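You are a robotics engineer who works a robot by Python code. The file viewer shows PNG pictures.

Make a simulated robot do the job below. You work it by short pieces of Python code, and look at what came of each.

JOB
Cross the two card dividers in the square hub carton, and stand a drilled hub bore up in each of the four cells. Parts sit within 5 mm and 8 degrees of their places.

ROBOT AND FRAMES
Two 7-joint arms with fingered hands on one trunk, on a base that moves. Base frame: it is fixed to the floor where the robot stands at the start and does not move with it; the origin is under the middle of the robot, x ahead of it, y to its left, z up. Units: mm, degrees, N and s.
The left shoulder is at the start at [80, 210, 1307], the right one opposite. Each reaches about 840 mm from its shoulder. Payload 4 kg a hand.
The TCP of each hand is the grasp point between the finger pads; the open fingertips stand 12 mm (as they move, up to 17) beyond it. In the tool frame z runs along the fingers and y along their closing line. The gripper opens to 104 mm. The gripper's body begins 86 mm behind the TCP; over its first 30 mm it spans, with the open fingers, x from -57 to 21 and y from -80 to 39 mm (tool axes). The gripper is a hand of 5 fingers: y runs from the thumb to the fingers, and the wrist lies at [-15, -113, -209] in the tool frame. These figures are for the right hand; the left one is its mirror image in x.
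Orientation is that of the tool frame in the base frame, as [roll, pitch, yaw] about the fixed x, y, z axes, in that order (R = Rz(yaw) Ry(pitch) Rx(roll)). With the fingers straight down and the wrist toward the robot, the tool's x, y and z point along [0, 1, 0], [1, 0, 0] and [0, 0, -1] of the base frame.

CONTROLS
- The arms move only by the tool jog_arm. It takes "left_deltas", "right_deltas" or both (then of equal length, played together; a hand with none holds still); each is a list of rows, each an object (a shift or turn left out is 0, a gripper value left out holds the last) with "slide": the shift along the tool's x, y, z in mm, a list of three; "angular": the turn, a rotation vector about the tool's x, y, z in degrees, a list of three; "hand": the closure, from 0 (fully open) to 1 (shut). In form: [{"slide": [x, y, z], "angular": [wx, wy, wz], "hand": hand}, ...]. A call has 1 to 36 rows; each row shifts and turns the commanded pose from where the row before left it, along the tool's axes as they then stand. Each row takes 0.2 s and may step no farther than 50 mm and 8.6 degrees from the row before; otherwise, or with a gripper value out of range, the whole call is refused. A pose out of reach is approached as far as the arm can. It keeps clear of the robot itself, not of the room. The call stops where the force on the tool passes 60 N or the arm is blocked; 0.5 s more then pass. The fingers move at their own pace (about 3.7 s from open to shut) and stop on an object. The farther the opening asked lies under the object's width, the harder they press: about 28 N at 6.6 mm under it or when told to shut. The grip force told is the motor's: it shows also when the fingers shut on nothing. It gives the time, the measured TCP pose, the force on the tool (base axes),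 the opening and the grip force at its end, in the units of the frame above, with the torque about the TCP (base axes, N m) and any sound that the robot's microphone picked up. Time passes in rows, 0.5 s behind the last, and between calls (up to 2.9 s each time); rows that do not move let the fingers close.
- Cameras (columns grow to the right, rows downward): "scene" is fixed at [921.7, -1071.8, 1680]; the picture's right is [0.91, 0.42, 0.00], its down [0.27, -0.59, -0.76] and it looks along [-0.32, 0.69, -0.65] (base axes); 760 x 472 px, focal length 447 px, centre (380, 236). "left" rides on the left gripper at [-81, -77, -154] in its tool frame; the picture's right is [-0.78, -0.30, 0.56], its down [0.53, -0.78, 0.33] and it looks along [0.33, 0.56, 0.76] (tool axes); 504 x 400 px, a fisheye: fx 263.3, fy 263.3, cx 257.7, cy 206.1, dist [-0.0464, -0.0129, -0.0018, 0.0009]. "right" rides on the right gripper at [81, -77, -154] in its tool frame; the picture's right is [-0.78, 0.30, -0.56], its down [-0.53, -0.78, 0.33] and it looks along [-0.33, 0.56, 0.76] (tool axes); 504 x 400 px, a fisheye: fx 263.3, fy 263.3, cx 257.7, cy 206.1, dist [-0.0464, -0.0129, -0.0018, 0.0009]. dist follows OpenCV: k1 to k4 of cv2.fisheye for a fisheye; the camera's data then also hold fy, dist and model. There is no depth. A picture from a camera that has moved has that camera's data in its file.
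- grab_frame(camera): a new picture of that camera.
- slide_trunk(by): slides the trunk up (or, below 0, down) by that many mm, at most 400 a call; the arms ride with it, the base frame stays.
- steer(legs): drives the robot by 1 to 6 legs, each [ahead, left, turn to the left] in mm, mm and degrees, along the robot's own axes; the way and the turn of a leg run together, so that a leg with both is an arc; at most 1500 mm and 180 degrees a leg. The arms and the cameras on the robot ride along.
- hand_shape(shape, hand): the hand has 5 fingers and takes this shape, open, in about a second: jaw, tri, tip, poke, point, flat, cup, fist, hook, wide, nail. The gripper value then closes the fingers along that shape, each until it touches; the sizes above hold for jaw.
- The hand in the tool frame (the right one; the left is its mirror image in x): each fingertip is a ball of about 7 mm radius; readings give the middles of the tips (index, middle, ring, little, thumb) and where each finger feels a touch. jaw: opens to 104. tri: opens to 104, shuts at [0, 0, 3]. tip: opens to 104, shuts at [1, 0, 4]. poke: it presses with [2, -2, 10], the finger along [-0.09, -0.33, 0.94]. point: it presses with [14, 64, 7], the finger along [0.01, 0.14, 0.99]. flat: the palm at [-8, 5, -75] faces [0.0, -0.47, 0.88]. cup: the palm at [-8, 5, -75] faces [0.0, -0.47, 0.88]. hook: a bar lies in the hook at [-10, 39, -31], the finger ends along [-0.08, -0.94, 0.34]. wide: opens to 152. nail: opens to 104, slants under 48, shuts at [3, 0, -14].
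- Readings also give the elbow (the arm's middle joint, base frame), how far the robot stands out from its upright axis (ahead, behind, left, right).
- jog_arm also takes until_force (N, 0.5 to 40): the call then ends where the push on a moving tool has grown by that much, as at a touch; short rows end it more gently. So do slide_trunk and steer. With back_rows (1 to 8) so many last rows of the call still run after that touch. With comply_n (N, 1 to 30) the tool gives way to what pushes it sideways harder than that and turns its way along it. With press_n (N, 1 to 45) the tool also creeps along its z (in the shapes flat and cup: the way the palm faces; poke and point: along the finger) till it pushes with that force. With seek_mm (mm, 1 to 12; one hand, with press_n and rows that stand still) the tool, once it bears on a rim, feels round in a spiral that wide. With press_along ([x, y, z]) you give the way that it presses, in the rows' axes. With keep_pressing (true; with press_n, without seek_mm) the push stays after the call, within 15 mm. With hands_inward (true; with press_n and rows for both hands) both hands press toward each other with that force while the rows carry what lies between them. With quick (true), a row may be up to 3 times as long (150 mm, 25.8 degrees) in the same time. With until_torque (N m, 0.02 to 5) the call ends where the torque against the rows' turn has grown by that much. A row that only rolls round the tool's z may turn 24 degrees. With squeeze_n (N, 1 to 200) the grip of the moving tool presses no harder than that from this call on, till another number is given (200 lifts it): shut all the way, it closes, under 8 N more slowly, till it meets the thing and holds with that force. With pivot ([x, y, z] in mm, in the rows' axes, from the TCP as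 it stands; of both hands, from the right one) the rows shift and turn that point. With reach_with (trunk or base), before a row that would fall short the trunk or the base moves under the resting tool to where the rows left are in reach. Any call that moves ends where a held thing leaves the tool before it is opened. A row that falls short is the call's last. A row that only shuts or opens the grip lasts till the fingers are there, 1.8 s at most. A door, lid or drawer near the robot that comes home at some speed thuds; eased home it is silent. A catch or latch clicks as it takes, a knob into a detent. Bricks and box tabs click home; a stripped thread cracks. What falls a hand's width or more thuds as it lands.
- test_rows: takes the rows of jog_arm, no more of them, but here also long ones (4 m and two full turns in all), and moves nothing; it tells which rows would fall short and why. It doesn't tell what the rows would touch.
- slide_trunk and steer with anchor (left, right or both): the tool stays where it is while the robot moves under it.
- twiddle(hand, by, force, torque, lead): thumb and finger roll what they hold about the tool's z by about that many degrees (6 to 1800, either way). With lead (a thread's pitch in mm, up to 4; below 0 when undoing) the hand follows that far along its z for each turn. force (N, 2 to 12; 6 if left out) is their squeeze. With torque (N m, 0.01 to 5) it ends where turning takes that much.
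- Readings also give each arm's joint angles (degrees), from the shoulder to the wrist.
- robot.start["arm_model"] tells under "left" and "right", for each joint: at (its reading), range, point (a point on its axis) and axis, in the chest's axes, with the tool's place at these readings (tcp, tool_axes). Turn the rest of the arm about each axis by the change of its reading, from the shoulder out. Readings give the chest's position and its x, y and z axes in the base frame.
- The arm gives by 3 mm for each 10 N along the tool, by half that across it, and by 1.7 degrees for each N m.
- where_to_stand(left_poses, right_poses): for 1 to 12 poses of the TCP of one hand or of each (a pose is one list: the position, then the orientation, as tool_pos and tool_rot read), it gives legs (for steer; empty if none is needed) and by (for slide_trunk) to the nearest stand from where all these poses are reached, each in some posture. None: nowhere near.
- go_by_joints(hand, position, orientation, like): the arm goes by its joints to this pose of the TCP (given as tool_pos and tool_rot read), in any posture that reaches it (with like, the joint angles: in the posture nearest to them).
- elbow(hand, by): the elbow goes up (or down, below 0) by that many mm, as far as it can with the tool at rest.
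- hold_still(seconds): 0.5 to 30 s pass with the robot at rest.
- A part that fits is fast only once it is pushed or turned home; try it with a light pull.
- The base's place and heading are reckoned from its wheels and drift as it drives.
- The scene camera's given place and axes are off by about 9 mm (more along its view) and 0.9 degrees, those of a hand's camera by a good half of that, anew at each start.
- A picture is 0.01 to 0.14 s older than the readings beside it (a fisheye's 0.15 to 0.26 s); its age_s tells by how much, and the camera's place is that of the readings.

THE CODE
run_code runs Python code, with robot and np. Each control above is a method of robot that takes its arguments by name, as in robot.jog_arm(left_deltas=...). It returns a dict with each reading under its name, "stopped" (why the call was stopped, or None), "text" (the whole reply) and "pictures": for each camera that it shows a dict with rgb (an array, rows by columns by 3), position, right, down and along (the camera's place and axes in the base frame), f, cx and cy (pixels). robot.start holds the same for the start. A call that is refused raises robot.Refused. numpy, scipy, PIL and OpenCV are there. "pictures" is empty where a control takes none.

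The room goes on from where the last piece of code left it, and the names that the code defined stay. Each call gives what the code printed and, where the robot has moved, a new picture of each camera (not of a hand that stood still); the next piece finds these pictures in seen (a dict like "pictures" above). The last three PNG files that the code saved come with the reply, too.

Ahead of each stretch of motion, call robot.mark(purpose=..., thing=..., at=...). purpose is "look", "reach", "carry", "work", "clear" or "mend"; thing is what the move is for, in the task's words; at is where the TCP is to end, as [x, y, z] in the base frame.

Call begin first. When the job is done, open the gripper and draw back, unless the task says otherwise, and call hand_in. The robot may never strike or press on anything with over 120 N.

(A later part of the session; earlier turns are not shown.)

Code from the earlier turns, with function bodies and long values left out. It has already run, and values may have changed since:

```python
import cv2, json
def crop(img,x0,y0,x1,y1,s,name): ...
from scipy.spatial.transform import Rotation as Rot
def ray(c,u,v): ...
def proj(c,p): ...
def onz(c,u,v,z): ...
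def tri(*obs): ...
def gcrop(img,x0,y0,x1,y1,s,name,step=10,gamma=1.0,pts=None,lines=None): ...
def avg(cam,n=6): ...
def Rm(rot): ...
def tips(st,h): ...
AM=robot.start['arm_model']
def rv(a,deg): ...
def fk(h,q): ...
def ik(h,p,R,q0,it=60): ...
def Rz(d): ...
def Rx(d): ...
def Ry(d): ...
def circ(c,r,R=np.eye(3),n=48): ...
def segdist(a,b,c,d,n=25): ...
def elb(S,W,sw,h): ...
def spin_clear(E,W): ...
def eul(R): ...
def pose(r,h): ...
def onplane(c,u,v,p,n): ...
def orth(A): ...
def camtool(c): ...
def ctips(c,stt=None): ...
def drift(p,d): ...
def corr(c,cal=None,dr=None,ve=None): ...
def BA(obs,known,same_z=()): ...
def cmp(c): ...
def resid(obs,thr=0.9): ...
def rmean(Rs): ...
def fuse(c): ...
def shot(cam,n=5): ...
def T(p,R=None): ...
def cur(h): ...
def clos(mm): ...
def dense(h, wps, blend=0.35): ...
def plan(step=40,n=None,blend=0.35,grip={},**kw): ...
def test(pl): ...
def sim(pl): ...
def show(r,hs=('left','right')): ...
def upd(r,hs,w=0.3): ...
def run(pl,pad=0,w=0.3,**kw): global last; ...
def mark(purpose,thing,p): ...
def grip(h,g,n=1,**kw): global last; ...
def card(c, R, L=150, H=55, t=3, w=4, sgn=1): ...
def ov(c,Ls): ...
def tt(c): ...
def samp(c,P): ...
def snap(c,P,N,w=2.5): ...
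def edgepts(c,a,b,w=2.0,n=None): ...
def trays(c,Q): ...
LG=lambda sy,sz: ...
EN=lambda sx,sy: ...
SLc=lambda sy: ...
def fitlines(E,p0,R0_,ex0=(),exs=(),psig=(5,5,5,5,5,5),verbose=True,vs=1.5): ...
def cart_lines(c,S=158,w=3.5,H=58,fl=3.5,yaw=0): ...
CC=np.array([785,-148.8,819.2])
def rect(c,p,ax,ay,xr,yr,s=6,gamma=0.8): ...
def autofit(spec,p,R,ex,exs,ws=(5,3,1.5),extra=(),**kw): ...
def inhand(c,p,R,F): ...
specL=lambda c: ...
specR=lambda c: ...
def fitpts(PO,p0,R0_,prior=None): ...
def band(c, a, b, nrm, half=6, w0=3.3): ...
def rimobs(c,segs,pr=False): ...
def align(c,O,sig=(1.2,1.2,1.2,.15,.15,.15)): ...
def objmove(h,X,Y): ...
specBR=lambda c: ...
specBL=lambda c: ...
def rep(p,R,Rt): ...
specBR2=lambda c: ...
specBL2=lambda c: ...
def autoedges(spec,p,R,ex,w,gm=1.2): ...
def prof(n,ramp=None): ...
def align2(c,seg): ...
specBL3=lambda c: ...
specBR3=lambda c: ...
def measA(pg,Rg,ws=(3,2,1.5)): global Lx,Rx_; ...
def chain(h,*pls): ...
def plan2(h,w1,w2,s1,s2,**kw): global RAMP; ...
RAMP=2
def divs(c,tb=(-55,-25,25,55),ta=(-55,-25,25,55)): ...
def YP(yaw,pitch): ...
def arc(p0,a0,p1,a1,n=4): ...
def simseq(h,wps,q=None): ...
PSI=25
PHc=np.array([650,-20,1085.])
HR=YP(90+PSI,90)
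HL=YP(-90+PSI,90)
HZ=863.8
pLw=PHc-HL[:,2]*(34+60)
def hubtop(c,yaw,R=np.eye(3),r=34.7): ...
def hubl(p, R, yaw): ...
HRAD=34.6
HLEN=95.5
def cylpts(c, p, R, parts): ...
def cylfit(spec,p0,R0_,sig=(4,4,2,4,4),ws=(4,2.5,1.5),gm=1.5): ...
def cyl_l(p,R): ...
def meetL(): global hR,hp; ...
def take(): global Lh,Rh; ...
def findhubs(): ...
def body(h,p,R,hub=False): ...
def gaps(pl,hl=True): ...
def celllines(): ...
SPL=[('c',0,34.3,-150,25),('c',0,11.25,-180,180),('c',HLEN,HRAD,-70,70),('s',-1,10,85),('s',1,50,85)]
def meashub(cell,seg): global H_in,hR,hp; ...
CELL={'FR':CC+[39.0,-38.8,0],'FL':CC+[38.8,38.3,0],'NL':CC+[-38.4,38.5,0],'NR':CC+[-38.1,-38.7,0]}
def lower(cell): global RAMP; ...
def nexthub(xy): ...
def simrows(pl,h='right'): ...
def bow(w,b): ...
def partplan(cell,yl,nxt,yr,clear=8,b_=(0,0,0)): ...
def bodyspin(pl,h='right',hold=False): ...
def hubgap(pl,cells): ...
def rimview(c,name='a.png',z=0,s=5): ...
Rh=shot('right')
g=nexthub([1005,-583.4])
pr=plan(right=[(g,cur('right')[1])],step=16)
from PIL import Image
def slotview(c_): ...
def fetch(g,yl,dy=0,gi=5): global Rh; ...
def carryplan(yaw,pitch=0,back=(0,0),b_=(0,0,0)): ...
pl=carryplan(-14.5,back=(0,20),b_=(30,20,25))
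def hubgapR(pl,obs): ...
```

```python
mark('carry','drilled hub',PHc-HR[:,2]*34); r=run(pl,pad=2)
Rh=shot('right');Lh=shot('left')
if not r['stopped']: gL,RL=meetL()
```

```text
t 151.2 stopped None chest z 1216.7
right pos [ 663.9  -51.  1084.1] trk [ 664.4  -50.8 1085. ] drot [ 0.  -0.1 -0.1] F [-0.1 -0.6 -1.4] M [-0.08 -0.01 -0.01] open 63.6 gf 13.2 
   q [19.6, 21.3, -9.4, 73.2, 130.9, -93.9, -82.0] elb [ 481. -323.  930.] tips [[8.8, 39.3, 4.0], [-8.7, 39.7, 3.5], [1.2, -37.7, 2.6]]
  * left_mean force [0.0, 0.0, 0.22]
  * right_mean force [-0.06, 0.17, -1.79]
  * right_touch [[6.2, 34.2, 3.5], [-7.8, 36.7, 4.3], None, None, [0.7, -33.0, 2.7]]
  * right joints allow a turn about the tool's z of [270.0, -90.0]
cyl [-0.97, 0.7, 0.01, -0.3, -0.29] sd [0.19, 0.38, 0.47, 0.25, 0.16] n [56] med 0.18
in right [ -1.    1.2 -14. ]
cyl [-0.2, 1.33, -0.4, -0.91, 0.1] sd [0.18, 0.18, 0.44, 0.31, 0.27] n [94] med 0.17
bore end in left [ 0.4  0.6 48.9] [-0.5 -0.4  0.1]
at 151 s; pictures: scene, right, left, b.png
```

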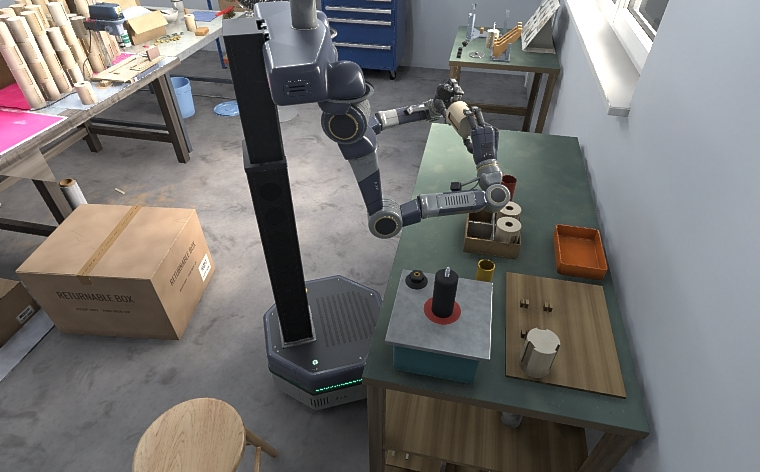

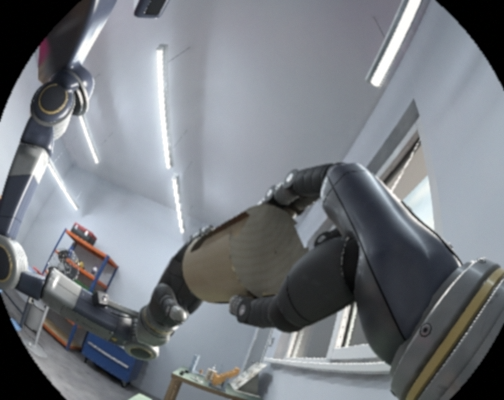

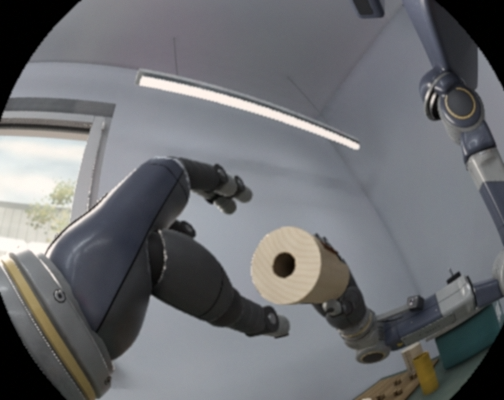

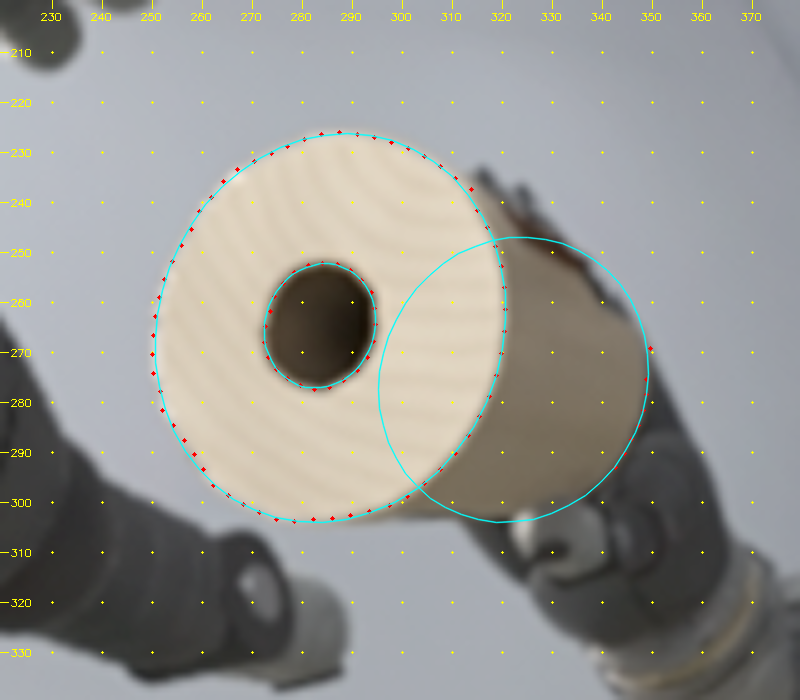

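```python
take()
p,R=tt(Lh);hp,hR,Q=cylfit([(Lh,SPL)],p+R@[0,0,-13],R);H_in=inhand(Lh,hp,hR,np.eye(3))
hs=findhubs()
pl,tl_=partplan('NL',-60,[895.5,-591.8,HZ+35],-62.5,b_=(70,20,45)); sim(pl);gaps(pl);bodyspin(pl);hubgap(pl,['FR','FL']);test(pl)
simrows(pl)
```

```text
t 152.9 stopped None chest z 1216.7
left pos [ 633.2   13.2 1083. ] trk [ 636.6   11.4 1085. ] drot [-0.  -0.1 -0.4] F [ 0.1 -0.9  0.1] M [ 0.    0.   -0.03] open 85.0 gf 0.1 
   q [4.8, 24.0, -11.6, 69.2, 132.2, -86.2, -89.7] elb [283. 101. 935.] tips [[-7.3, 48.9, 3.8], [9.3, 48.6, 4.7], [-0.3, -50.3, 3.7]]
  * right_touch [[8.4, 35.7, 3.8], [-6.9, 35.9, 3.5], None, None, [0.6, -32.8, 3.0]]
  * left joints allow a turn about the tool's z of [90.0, -240.0]
t 154.8 stopped None chest z 1216.7
left pos [ 633.4   13.1 1083.5] trk [ 635.6   11.9 1084.4] drot [ 0.1 -0.  -0.2] F [-0.3  0.1  2.3] M [-0.05 -0.01 -0.02] open 62.5 gf 12.9 
   q [4.8, 24.1, -11.6, 69.2, 132.2, -86.2, -89.8] elb [283. 101. 935.] tips [[-9.5, 37.8, 3.6], [8.6, 39.0, 4.0], [-0.1, -40.3, 3.0]]
  * left_mean force [0.08, -0.32, 1.15]
  * left_touch [[-8.7, 33.3, 3.4], [8.1, 34.3, 4.0], None, None, [0.0, -35.0, 3.5]]
  * right_mean force [-0.01, 0.04, -2.77]
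  * right_touch [[8.0, 35.3, 4.7], [-7.6, 34.7, 3.8], None, None, [-0.3, -33.7, 2.9]]
  * left joints allow a turn about the tool's z of [90.0, -240.0]
t 156.3 stopped None chest z 1216.7
right pos [ 664.   -50.7 1084.5] trk [ 664.2  -50.9 1084.7] drot [ 0.1 -0.  -0. ] F [ 0.2  0.1 -0.7] M [-0.04  0.01  0.03] open 90.4 gf 0.1 
   q [19.5, 21.3, -9.4, 73.2, 131.0, -93.9, -82.1] elb [ 481. -323.  930.] tips [[7.9, 51.6, 4.8], [-9.5, 50.3, 3.6], [0.4, -53.4, 2.3]]
  * left_mean force [-0.02, -0.22, 0.18]
  * left_touch [[-7.5, 32.6, 4.7], [8.6, 32.8, 3.9], None, None, [0.2, -35.9, 2.9]]
  * right_mean force [0.09, -0.17, -1.0]
  * right joints allow a turn about the tool's z of [270.0, -90.0]
cyl [1.99, -2.43, 1.54, -0.66, 0.99] sd [0.22, 0.25, 0.43, 0.17, 0.17] n [94] med 0.29
in hand [  1.99  -2.43 -11.46] [-0.66  0.99 -0.  ]
(array([ 895.4, -591.8]), -26, 3411)
left 32 rows q [-14.  60. -45.  52.  62. -72. -40.] elbow [ 439.  112. 1054.] wrist [ 706.   -8. 1121.] spindle 510 err 0.0
right 32 rows q [ 45.  44.   7.  66. -28. -80.  37.] elbow [ 578. -386.  988.] wrist [ 830. -498. 1108.] spindle 76 err 0.0
gaps [1, 14, 35, 50, 64, 79, 95, 111, 127, 143, 158, 172, 186, 199, 210, 205, 195, 187, 178, 172, 170, 172, 179, 190, 204, 223, 247, 268, 284, 289, 291, 292]
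hand-spindle [271, 258, 237, 208, 176, 147, 121, 100, 84, 74, 70, 72, 79, 88, 99, 110, 122, 132, 141, 146, 145, 143, 141, 136, 129, 123, 118, 116, 117, 117, 118, 118]
hub gap [np.float64(221.2), np.float64(221.0), np.float64(217.4), np.float64(209.7), np.float64(201.2), np.float64(193.0), np.float64(184.6), np.float64(175.3), np.float64(166.4), np.float64(157.9), np.float64(149.6), np.float64(141.6), np.float64(134.0), np.float64(126.6), np.float64(119.4), np.float64(112.5), np.float64(105.7), np.float64(99.1), np.float64(92.7), np.float64(86.2), np.float64(80.0), np.float64(73.8), np.float64(67.8), np.float64(61.9), np.float64(55.8), np.float64(46.3), np.float64(32.5), np.float64(15.5), np.float64(9.4), np.float64(8.6), np.float64(8.2), np.float64(8.0)]
every row is in reach
left fingertips at the last pose, as now bent (base frame): [[771.0, 13.0, 906.0], [785.0, 24.0, 906.0], [770.0, 67.0, 975.0], [779.0, 75.0, 980.0], [726.0, 76.0, 908.0]]
right fingertips at the last pose, as now bent (base frame): [[1039.0, -424.0, 894.0], [1025.0, -435.0, 895.0], [977.0, -401.0, 956.0], [966.0, -407.0, 962.0], [966.0, -349.0, 896.0]]
[ 667.  -56. 1085.] sh [ 391. -331. 1217.] elb [ 483. -323.  931.] wr [ 769. -239.  971.] 222
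[ 674.  -71. 1085.] sh [ 391. -331. 1217.] elb [ 486. -325.  932.] wr [ 776. -255.  971.] 213
[ 685.  -95. 1085.] sh [ 391. -331. 1217.] elb [ 492. -330.  933.] wr [ 786. -280.  972.] 199
[ 700. -116. 1085.] sh [ 391. -331. 1217.] elb [ 491. -336.  933.] wr [ 787. -312.  980.] 180
[ 715. -133. 1085.] sh [ 391. -331. 1217.] elb [ 484. -341.  931.] wr [ 778. -344.  993.] 159
[ 730. -149. 1085.] sh [ 391. -331. 1217.] elb [ 479. -345.  929.] wr [ 768. -371. 1007.] 139
[ 745. -165. 1085.] sh [ 391. -331. 1217.] elb [ 474. -349.  928.] wr [ 756. -395. 1021.] 119
[ 760. -182. 1084.] sh [ 391. -331. 1217.] elb [ 468. -351.  927.] wr [ 742. -415. 1035.] 102
[ 773. -199. 1083.] sh [ 391. -331. 1217.] elb [ 463. -352.  926.] wr [ 727. -430. 1048.] 89
[ 786. -216. 1082.] sh [ 391. -331. 1217.] elb [ 459. -353.  925.] wr [ 711. -441. 1062.] 82
[ 799. -233. 1080.] sh [ 391. -331. 1217.] elb [ 455. -354.  924.] wr [ 697. -448. 1075.] 80
[ 810. -250. 1078.] sh [ 391. -331. 1217.] elb [ 451. -354.  923.] wr [ 683. -452. 1087.] 83
[ 821. -268. 1075.] sh [ 391. -331. 1217.] elb [ 449. -353.  922.] wr [ 671. -452. 1099.] 89
[ 831. -286. 1071.] sh [ 391. -331. 1217.] elb [ 447. -353.  922.] wr [ 661. -449. 1110.] 98
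[ 839. -304. 1067.] sh [ 391. -331. 1217.] elb [ 447. -353.  922.] wr [ 654. -444. 1120.] 108
[ 847. -322. 1062.] sh [ 391. -331. 1217.] elb [ 448. -353.  922.] wr [ 649. -438. 1130.] 119
[ 853. -341. 1056.] sh [ 391. -331. 1217.] elb [ 452. -354.  923.] wr [ 648. -430. 1138.] 128
[ 859. -360. 1050.] sh [ 391. -331. 1217.] elb [ 458. -355.  924.] wr [ 650. -423. 1146.] 135
[ 864. -380. 1043.] sh [ 391. -331. 1217.] elb [ 465. -356.  926.] wr [ 654. -416. 1152.] 140
[ 867. -399. 1036.] sh [ 391. -331. 1217.] elb [ 475. -356.  929.] wr [ 662. -410. 1158.] 143
[ 870. -419. 1028.] sh [ 391. -331. 1217.] elb [ 485. -357.  932.] wr [ 673. -407. 1162.] 143
[ 872. -439. 1019.] sh [ 391. -331. 1217.] elb [ 497. -358.  937.] wr [ 686. -405. 1165.] 141
[ 873. -460. 1010.] sh [ 391. -331. 1217.] elb [ 509. -360.  942.] wr [ 702. -407. 1168.] 138
[ 874. -480. 1001.] sh [ 391. -331. 1217.] elb [ 522. -362.  948.] wr [ 718. -413. 1169.] 132
[ 874. -501.  991.] sh [ 391. -331. 1217.] elb [ 534. -364.  954.] wr [ 736. -421. 1169.] 126
[ 873. -522.  981.] sh [ 391. -331. 1217.] elb [ 546. -368.  962.] wr [ 754. -434. 1169.] 117
[ 872. -543.  971.] sh [ 391. -331. 1217.] elb [ 559. -373.  971.] wr [ 773. -450. 1167.] 108
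[ 871. -564.  960.] sh [ 391. -331. 1217.] elb [ 572. -379.  981.] wr [ 792. -470. 1165.] 99
[ 876. -579.  942.] sh [ 391. -331. 1217.] elb [ 578. -383.  987.] wr [ 809. -485. 1151.] 90
[ 886. -586.  919.] sh [ 391. -331. 1217.] elb [ 578. -385.  987.] wr [ 821. -493. 1128.] 82
[ 893. -590.  904.] sh [ 391. -331. 1217.] elb [ 578. -386.  988.] wr [ 827. -497. 1113.] 77
[ 896. -592.  899.] sh [ 391. -331. 1217.] elb [ 578. -386.  988.] wr [ 830. -498. 1108.] 76
at 156 s; pictures: scene, right, left
```

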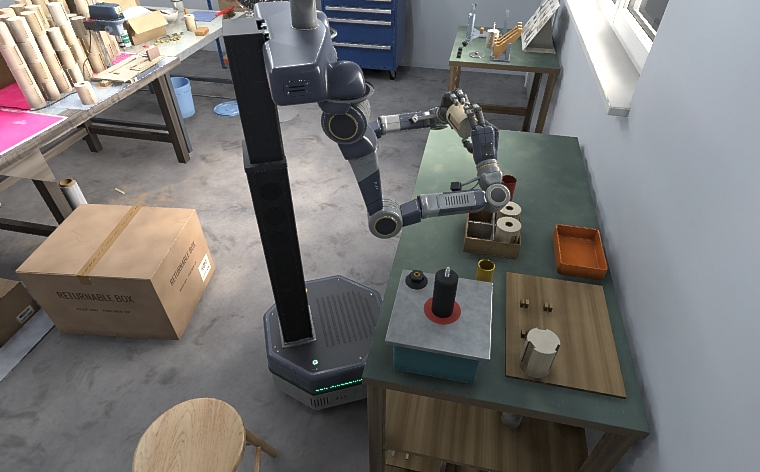

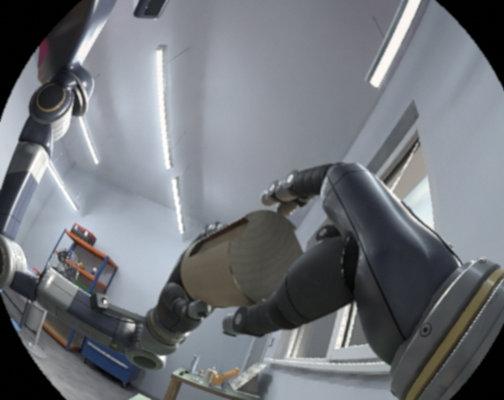

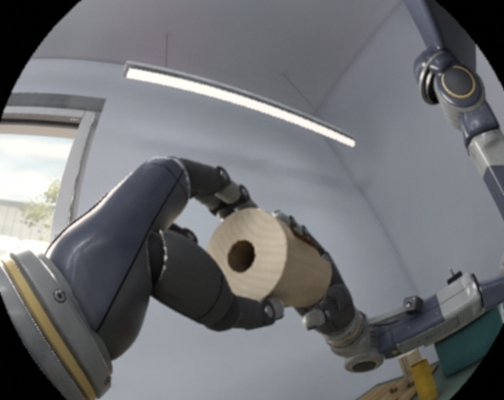

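```python
def partplan(cell,yl,nxt,yr,clear=8,b_=(0,0,0),off=(0,0,0)):
    pr,Rr=cur('right');pl_,Rl=cur('left');Rt=YP(yl,0)@H_in[1].T
    tl_=CELL[cell]+[0,0,HLEN+clear]-Rt@H_in[0]+off;a=pl_-Rl[:,2]*15;b=pr-Rr[:,2]*60
    top=np.r_[tl_[:2]+[-6,4],990]
    return plan(left=[(a,Rl)]+arc(a,(-90+PSI,90),top,(yl,0),3)+[(tl_,Rt)],right=[(b,Rr)]+bow(arc(b,(90+PSI,90),np.array(nxt)+[-5,25,55],(yr,0),5),b_)+[(nxt,YP(yr,0))],step=46,blend=0.5),tl_
pl,tl_=partplan('NL',-60,[895.5,-591.8,HZ+35],-62.5,b_=(45,10,30),off=(-2.5,0.5,0)); sim(pl);gaps(pl);bodyspin(pl)
t=robot.test_rows(**{h+'_deltas':v[0] for h,v in pl.items()})['text'];assert t.startswith('every row'),t
mark('carry','drilled hub',tl_-[0,0,61]); r=run(pl,pad=1)
Lh=shot('left');Rh=shot('right')
gcrop(Lh['rgb'],120,120,440,400,3,'a.png',lines=ov(Lh,celllines()),gamma=0.7)
```

```text
left 32 rows q [-14.  59. -45.  53.  62. -72. -39.] elbow [ 438.  113. 1052.] wrist [ 704.   -7. 1121.] spindle 511 err 0.0
right 32 rows q [ 44.  44.   8.  66. -28. -80.  37.] elbow [ 579. -384.  988.] wrist [ 830. -498. 1108.] spindle 70 err 0.0
gaps [1, 14, 35, 51, 64, 79, 93, 107, 121, 137, 152, 169, 185, 198, 210, 207, 198, 188, 179, 171, 167, 168, 174, 186, 201, 220, 239, 261, 280, 287, 291, 293]
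hand-spindle [271, 258, 237, 207, 174, 143, 115, 92, 74, 63, 59, 61, 67, 77, 88, 99, 111, 121, 131, 135, 136, 137, 136, 136, 134, 132, 131, 133, 132, 125, 120, 118]
t 163.9 stopped None chest z 1217.1
left pos [ 742.6 -112.   911. ] trk [ 743.4 -112.9  911.2] drot [ 0.  -0.2 -0.2] F [-0.3  0.3 -0.4] M [ 0.01 -0.01 -0.01] open 62.4 gf 13.0 
   q [-12.9, 59.4, -47.1, 54.6, 62.7, -71.8, -38.7] elb [ 433.  120. 1052.] tips [[-8.4, 37.4, 3.9], [8.4, 38.0, 4.3], [-0.1, -40.6, 3.7]]
right pos [ 896.2 -593.2  898. ] trk [ 895.5 -591.8  898.8] drot [-0.3 -0.1  0.2] F [ 0.1 -0.7 -0.1] M [ 0.03 -0.07 -0.02] open 90.3 gf 0.0 
   q [43.5, 44.0, 8.3, 66.6, -28.4, -79.9, 36.1] elb [ 573. -383.  986.] tips [[7.9, 51.6, 4.8], [-9.2, 52.2, 3.8], [0.4, -53.4, 2.3]]
  * left_touch [[-8.0, 32.9, 4.2], [8.1, 34.3, 4.4], None, None, [-1.1, -35.6, 2.8]]
  * left joints allow a turn about the tool's z of [40.0, -140.0]
  * right joints allow a turn about the tool's z of [60.0, -120.0]
at 164 s; pictures: scene, right, left, a.png
```

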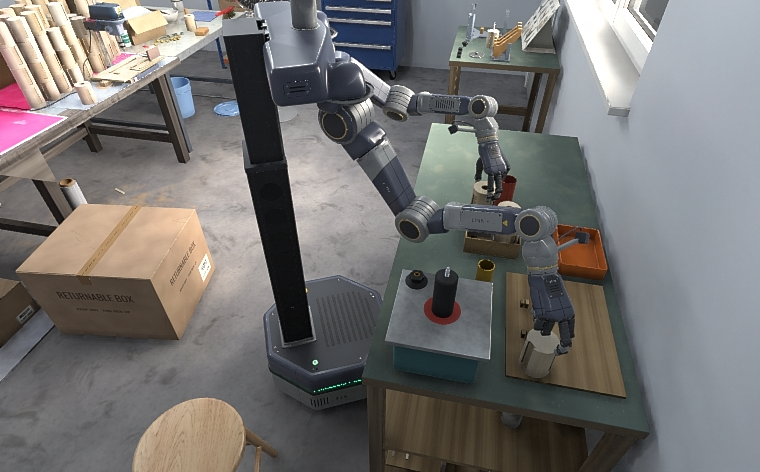

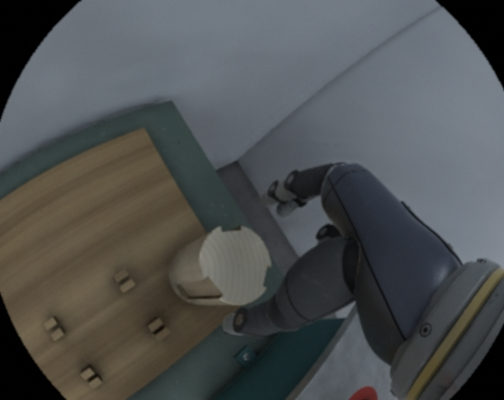

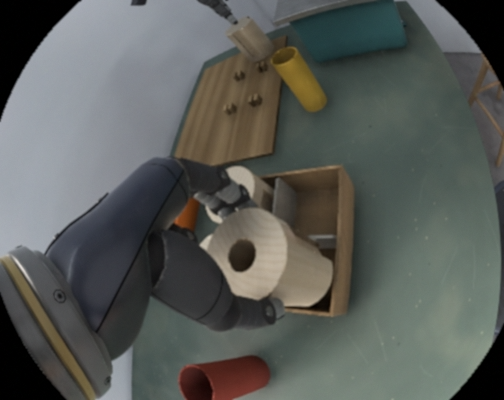

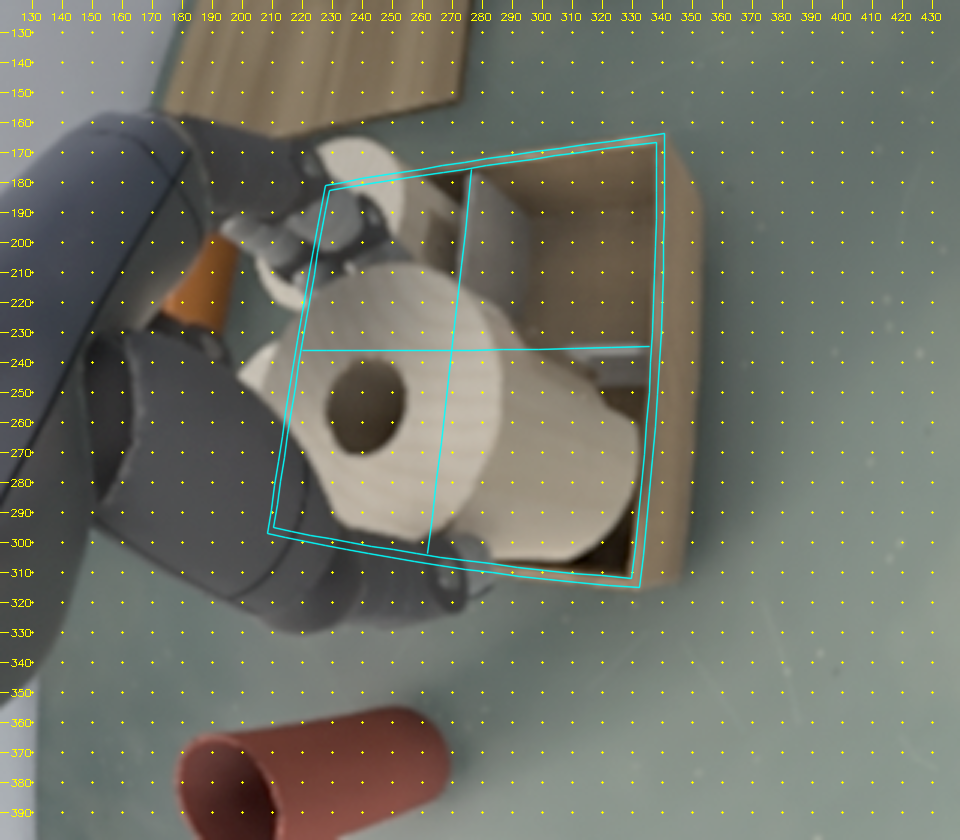

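```python
print(SPL)
seg=[('R',t) for t in (-60,-40,-20)]+[('N',t) for t in (-60,-40,-20,20,60)]+[('L',t) for t in (-65,-52,-38)]
O=rimobs(Lh,seg,pr=True);rimview(Lh,'b.png')
```

```text
[('c', 0, 34.3, -150, 25), ('c', 0, 11.25, -180, 180), ('c', 95.5, 34.6, -70, 70), ('s', -1, 10, 85), ('s', 1, 50, 85)]
R -60 mid -0.31 w 3.84 sig 1.20 e 0.9
R -40 mid -0.20 w 3.86 sig 1.23 e 0.8
R -20 mid -0.13 w 3.87 sig 1.39 e 0.8
N -60 mid -0.33 w 2.39 sig 1.10 e 0.5
N -40 mid 0.19 w 3.16 sig 1.05 e 0.4
N -20 mid -0.03 w 3.36 sig 0.99 e 0.5
N 20 mid -0.00 w 3.45 sig 0.82 e 1.4
N 60 mid -0.46 w 3.61 sig 0.89 e 1.3
L -65 mid 0.19 w 3.48 sig 1.37 e 1.2
L -52 mid 0.37 w 3.55 sig 0.63 e 11.1
L -38 mid 0.81 w 2.89 sig -0.52 e 22.0
at 164 s; pictures: b.png
```

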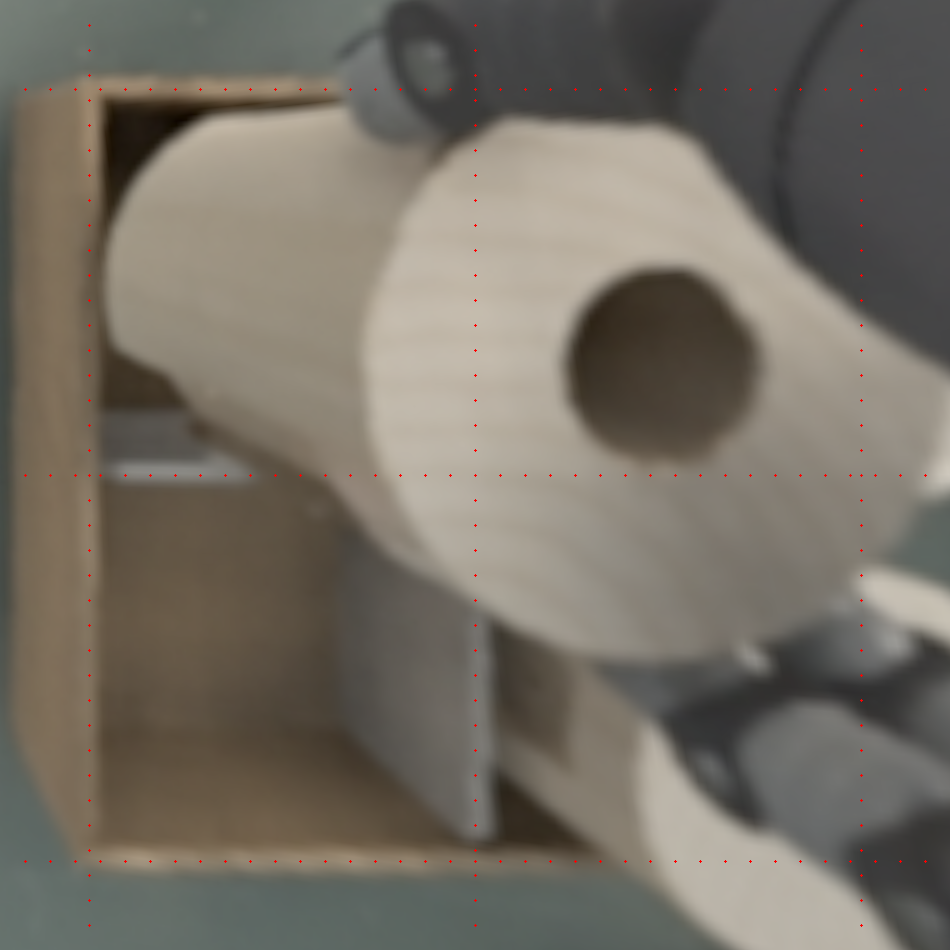

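```python
seg=[('R',t) for t in (-60,-40,-20)]+[('N',t) for t in (-60,-40,-20,15,60)]+[('L',t) for t in (-66,-62)]
SPL0=list(SPL)
SPL=[('c', 0, 34.3, -120, 25), ('c', 0, 11.25, -180, 180), ('c', 95.5, 34.6, -70, 70), ('s', -1, 10, 85), ('s', 1, 50, 85)]
meashub('NL',seg)
```

```text
left shift(table) [-0.13 -0.21  0.06] rot [-0.05  0.04  0.14] res mm 0.37
left shift(table) [-0.1  -0.18  0.04] rot [-0.05  0.03  0.1 ] res mm 0.33
cyl [-0.58, 0.07, -0.03, 0.33, -0.09] sd [0.18, 0.24, 0.43, 0.15, 0.14] n [89] med 0.2
in hand [  1.4  -2.4 -11.5] [-0.3  0.9 -0. ]
top off [ -3.4   0.3 102.8] bottom off [-3.6  0.8  7.3]
at 164 s; pictures: a.png
```

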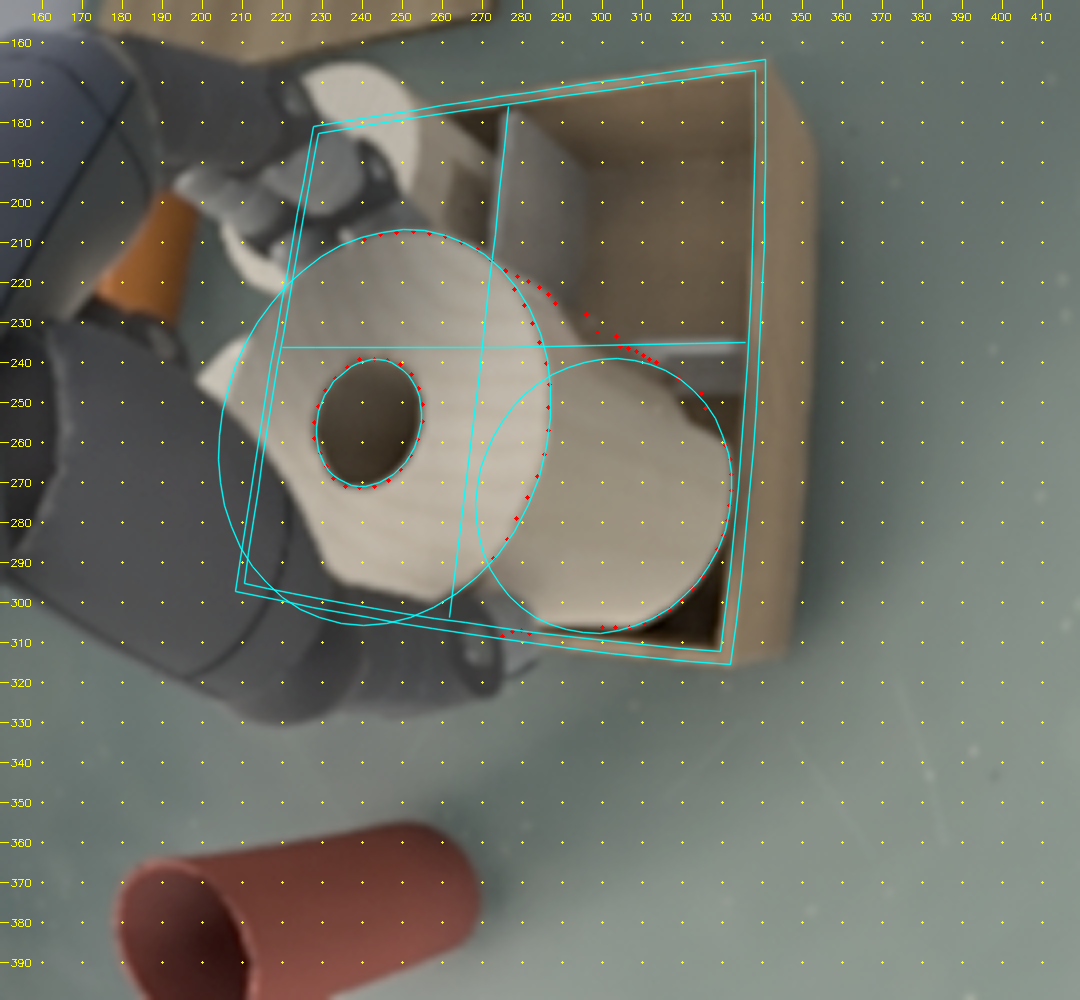

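```python
def lower(cell,zc=4.5,go=True):
    global RAMP
    ax=hR[:,2];k=np.cross(ax,[0,0,-1.]);Rv=Rot.from_rotvec(k).as_matrix()@hR;X=(hp,hR)
    W=lambda z:objmove('left',X,(CELL[cell]+[0,0,HLEN+z],Rv));z0=cur('left')[0][2];b0=(hp+hR[:,2]*HLEN-CC)[2]
    RAMP=3;pl=plan2('left',[W(zc),W(-49)],[W(-57.5)],5,1.3)
    D=np.array([p-W(0)[0] for p,R in pl['left'][1]]);print(D[:6].round(1))
    assert np.linalg.norm(D[D[:,2]<1.5][:,:2],axis=1).max()<0.6
    r=run(pl,until_force=3);print('bottom at',round(b0+cur('left')[0][2]-z0,1))
    return r,b0+cur('left')[0][2]-z0
r,zb=lower('NL')
```

```text
[[ -2.8   0.3   6.8]
 [ -1.    0.1   5.3]
 [  0.    0.    1.7]
 [  0.    0.   -3.1]
 [  0.    0.   -7.9]
 [  0.    0.  -12.8]]
t 169.5 stopped stopped in row 22 (left hand): the force on the tool changed by as much as was asked; the commanded pose now lies on the row's line, as far along as the tool got chest z 1217.1
left pos [ 745.1 -114.2  848.1] trk [ 746.6 -113.   846.3] drot [ 0.2 -0.  -0.1] F [ 0.2 -0.5  0.6] M [-0.09 -0.04 -0.06] open 62.4 gf 13.3 
   q [-15.0, 55.2, -46.5, 47.4, 62.3, -64.9, -45.5] elb [ 426.  105. 1035.] tips [[-8.4, 37.4, 3.9], [8.4, 38.0, 4.3], [-0.1, -40.6, 3.7]]
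  * left_touch [[-7.8, 32.0, 4.3], [7.8, 32.4, 3.9], None, None, [-1.1, -35.6, 2.8]]
  * left joints allow a turn about the tool's z of [30.0, -130.0]
  * stopped in row 22 (left hand) the force on the tool changed by as much as was asked; the commanded pose now lies on the row's line, as far along as the tool got
bottom at -55.7
at 169 s; pictures: scene, left
```

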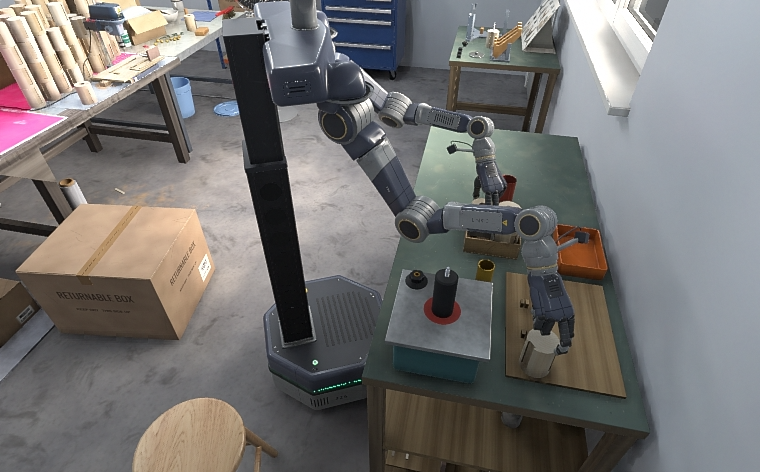

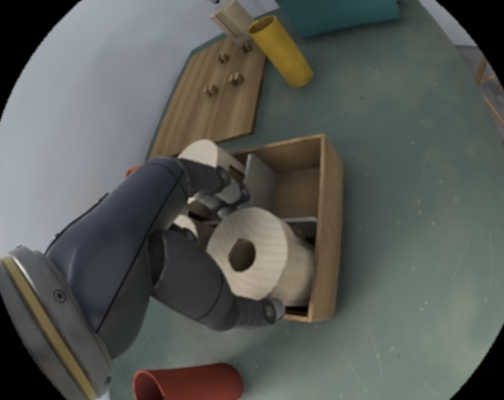

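```python
mark('clear','drilled hub',cur('left')[0]); r=grip('left',clos(80))
Rh=shot('right'); g=nexthub([895.5,-591.8])
pr=plan(right=[(g,cur('right')[1])],step=16);simrows(pr);bodyspin(pr)
p,R=tt(Rh);c_=g-cur('right')[0]+p;c_[2]=HZ+1;slotview(c_)
```

```text
t 171.4 stopped None chest z 1217.1
left pos [ 745.5 -114.5  847.9] trk [ 745.1 -114.2  848.1] drot [ 0.1 -0.   0.1] F [-0.1 -0.6  0.7] M [-0.   -0.02  0.04] open 80.3 gf 0.1 
   q [-15.2, 55.3, -46.6, 47.2, 62.3, -64.8, -45.4] elb [ 428.  109. 1032.] tips [[-9.1, 46.5, 3.0], [9.4, 47.5, 4.2], [-0.6, -47.0, 3.1]]
  * left_mean force [-0.22, -0.17, 0.17]
  * right_mean force [-0.06, -0.16, 0.23]
  * left joints allow a turn about the tool's z of [30.0, -130.0]
cyl [-0.73, 0.93, -2.08, -0.0, -0.0] sd [0.27, 0.14, 0.45, 0.05, 0.05] n [47] med 0.11
[ 896.4 -592.5  865.9] [ 895.9 -592.5  849.8]
[ 896. -592.  896.] sh [ 389. -334. 1217.] elb [ 577. -384.  988.] wr [ 830. -498. 1105.] 76
[ 896. -592.  888.] sh [ 389. -334. 1217.] elb [ 575. -384.  986.] wr [ 830. -498. 1097.] 74
[ 896. -592.  874.] sh [ 389. -334. 1217.] elb [ 571. -383.  982.] wr [ 830. -498. 1083.] 71
[ 896. -592.  861.] sh [ 389. -334. 1217.] elb [ 568. -382.  980.] wr [ 830. -498. 1070.] 68
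[ 896. -592.  853.] sh [ 389. -334. 1217.] elb [ 566. -382.  978.] wr [ 830. -498. 1062.] 67
[ 896. -592.  850.] sh [ 389. -334. 1217.] elb [ 565. -382.  978.] wr [ 830. -498. 1059.] 66
hand-spindle [118, 116, 114, 110, 107, 107]
at 171 s; pictures: scene, left, b.png, a.png
```

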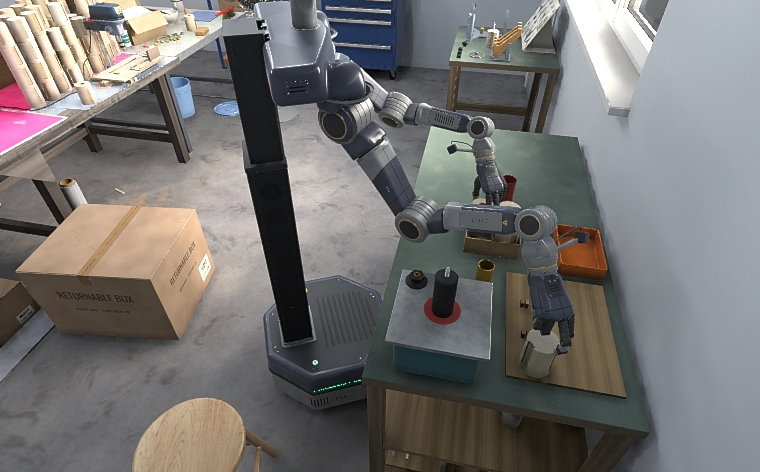

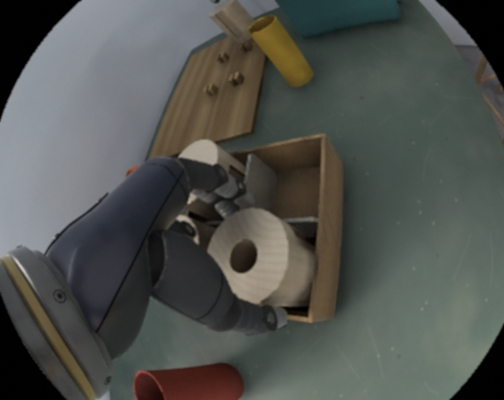

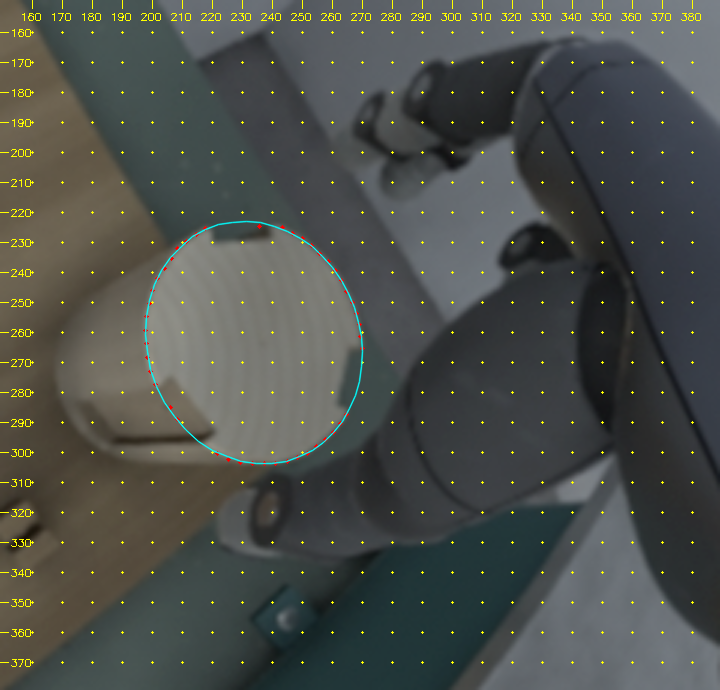

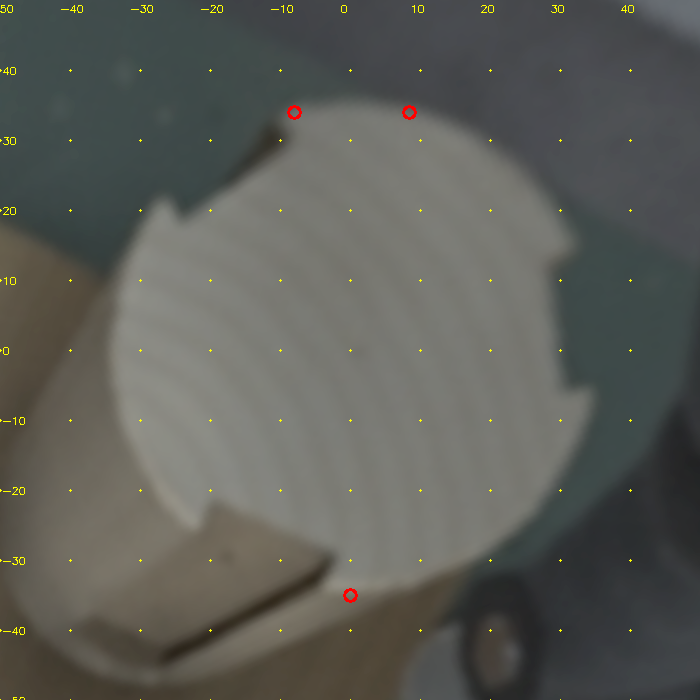

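```python
r=fetch(g,-60,dy=-1,gi=6)
pl=carryplan(-63.5,back=(0,25),b_=(45,10,25));sim(pl);bodyspin(pl,hold=True);test(pl)
hubgapR(pl,[((764,-386),25,871),((785,-149),90,862)])
```

```text
t 175.1 stopped None chest z 1217.9
left pos [ 610.6   67.7 1083.4] trk [ 609.9   67.2 1084. ] drot [-0.4  0.1  0.4] F [-1.1  0.4  0.4] M [-0.02 -0.02  0.01] open 92.3 gf 0.0 
   q [13.7, 24.6, -11.6, 68.7, 132.3, -92.3, -84.7] elb [272. 117. 938.] tips [[-9.1, 52.9, 4.1], [8.8, 53.4, 4.4], [0.0, -54.3, 3.0]]
right pos [ 895.9 -592.9  851.8] trk [ 895.9 -592.5  849.8] drot [-0.   0.2  0.3] F [-0.2 -0.7  1.3] M [-0.01 -0.07 -0.01] open 63.3 gf 13.0 
   q [43.6, 41.2, 8.5, 61.5, -29.5, -73.4, 40.4] elb [ 563. -379.  979.] tips [[9.5, 38.8, 4.2], [-9.4, 39.4, 4.3], [0.4, -40.1, 3.5]]
  * right_touch [[8.1, 34.2, 4.5], [-6.6, 34.6, 4.0], None, None, [0.4, -35.1, 3.0]]
  * left joints allow a turn about the tool's z of [90.0, -270.0]
  * right joints allow a turn about the tool's z of [60.0, -110.0]
right 32 rows q [ 21.  22. -12.  72. 132. -93. -83.] elbow [ 483. -327.  932.] wrist [ 766. -234.  972.] spindle 69 err 0.0
hand-spindle [111, 115, 121, 136, 143, 144, 143, 145, 148, 151, 154, 155, 155, 155, 150, 141, 131, 121, 111, 102, 96, 94, 97, 106, 122, 144, 171, 202, 232, 256, 270, 275]
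every row is in reach
right fingertips at the last pose, as now bent (base frame): [[649.0, 89.0, 1121.0], [664.0, 100.0, 1121.0], [717.0, 56.0, 1076.0], [729.0, 58.0, 1076.0], [657.0, 93.0, 1042.0]]
hub gap [185, 185, 181, 172, 162, 150, 138, 127, 118, 111, 106, 105, 106, 111, 118, 128, 123, 119, 121, 126, 132, 138, 145, 151, 157, 164, 176, 186, 197, 206, 212, 214]
at 175 s; pictures: scene, right, left
```

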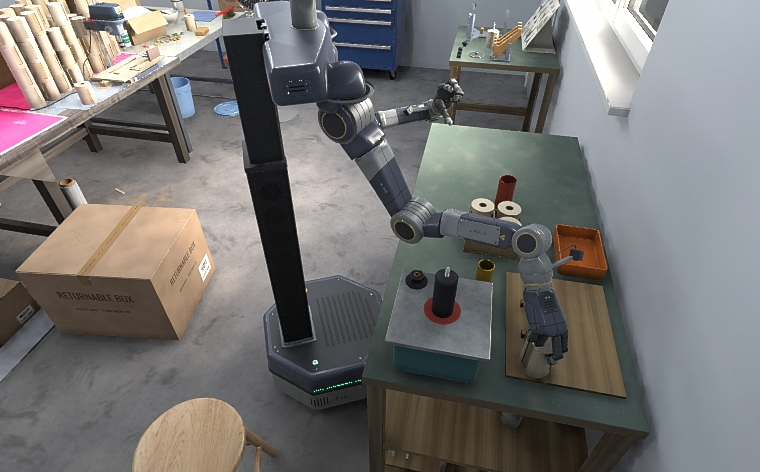

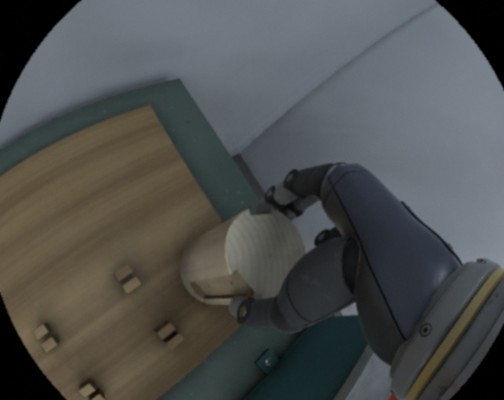

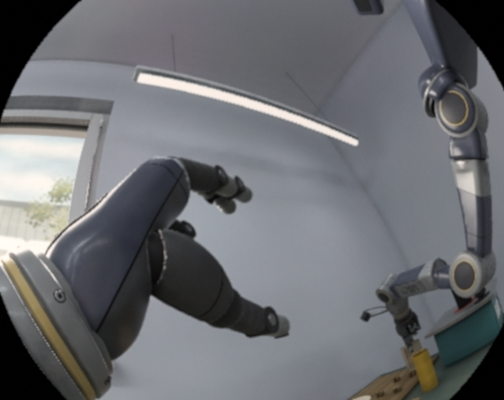

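```python
print(AM['left']['range'])
p,R=cur('right');a=p+[0,25,115];tg=PHc-HR[:,2]*31
pl=plan(right=[(p+[0,0,30],R),(a,R)]+bow(arc(a,(-63.5,0),tg,(90+PSI,90),5),(45,10,25)),step=46,blend=0.5)
sim(pl);t=robot.test_rows(right_deltas=pl['right'][0])['text'];assert t.startswith('every row'),t
mark('carry','drilled hub',tg); r=run(pl,pad=2)
Rh=shot('right');Lh=shot('left')
if not r['stopped']: gL,RL=meetL()
```

```text
[[-107.0, 107.0], [-66.0, 124.0], [-147.0, 147.0], [2.0, 147.0], [-164.0, 164.0], [-115.0, 115.0], [-172.0, 172.0]]
right 32 rows q [ 21.  22. -13.  72. 132. -93. -83.] elbow [ 483. -327.  932.] wrist [ 765. -231.  972.] spindle 69 err 0.0
t 182.8 stopped None chest z 1217.1
right pos [ 662.3  -47.2 1080.3] trk [ 663.1  -48.1 1085. ] drot [-0.5 -0.  -0.2] F [ 0.7  0.  -2.2] M [-0.07 -0.03 -0.04] open 62.5 gf 13.0 
   q [21.0, 21.0, -12.0, 73.2, 131.3, -93.1, -82.9] elb [ 478. -324.  932.] tips [[8.1, 37.8, 3.7], [-7.4, 38.0, 4.7], [0.4, -40.1, 3.5]]
  * left_mean force [-0.1, -0.11, 0.05]
  * right_mean force [-0.02, 0.0, -1.62]
  * right_touch [[7.7, 33.6, 3.6], [-7.6, 34.0, 4.1], None, None, [0.3, -34.5, 3.4]]
  * right joints allow a turn about the tool's z of [270.0, -90.0]
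cyl [0.13, -1.73, -0.08, -0.2, 1.5] sd [0.18, 0.38, 0.46, 0.27, 0.14] n [54] med 0.1
in right [  0.1  -1.2 -14.1]
cyl [1.99, 1.26, -3.29, -0.9, -0.03] sd [0.17, 0.18, 0.43, 0.37, 0.25] n [91] med 0.2
bore end in left [-3.  -4.8 40.8] [-1.1  1.  -0.1]
at 183 s; pictures: scene, right, left, b.png
```

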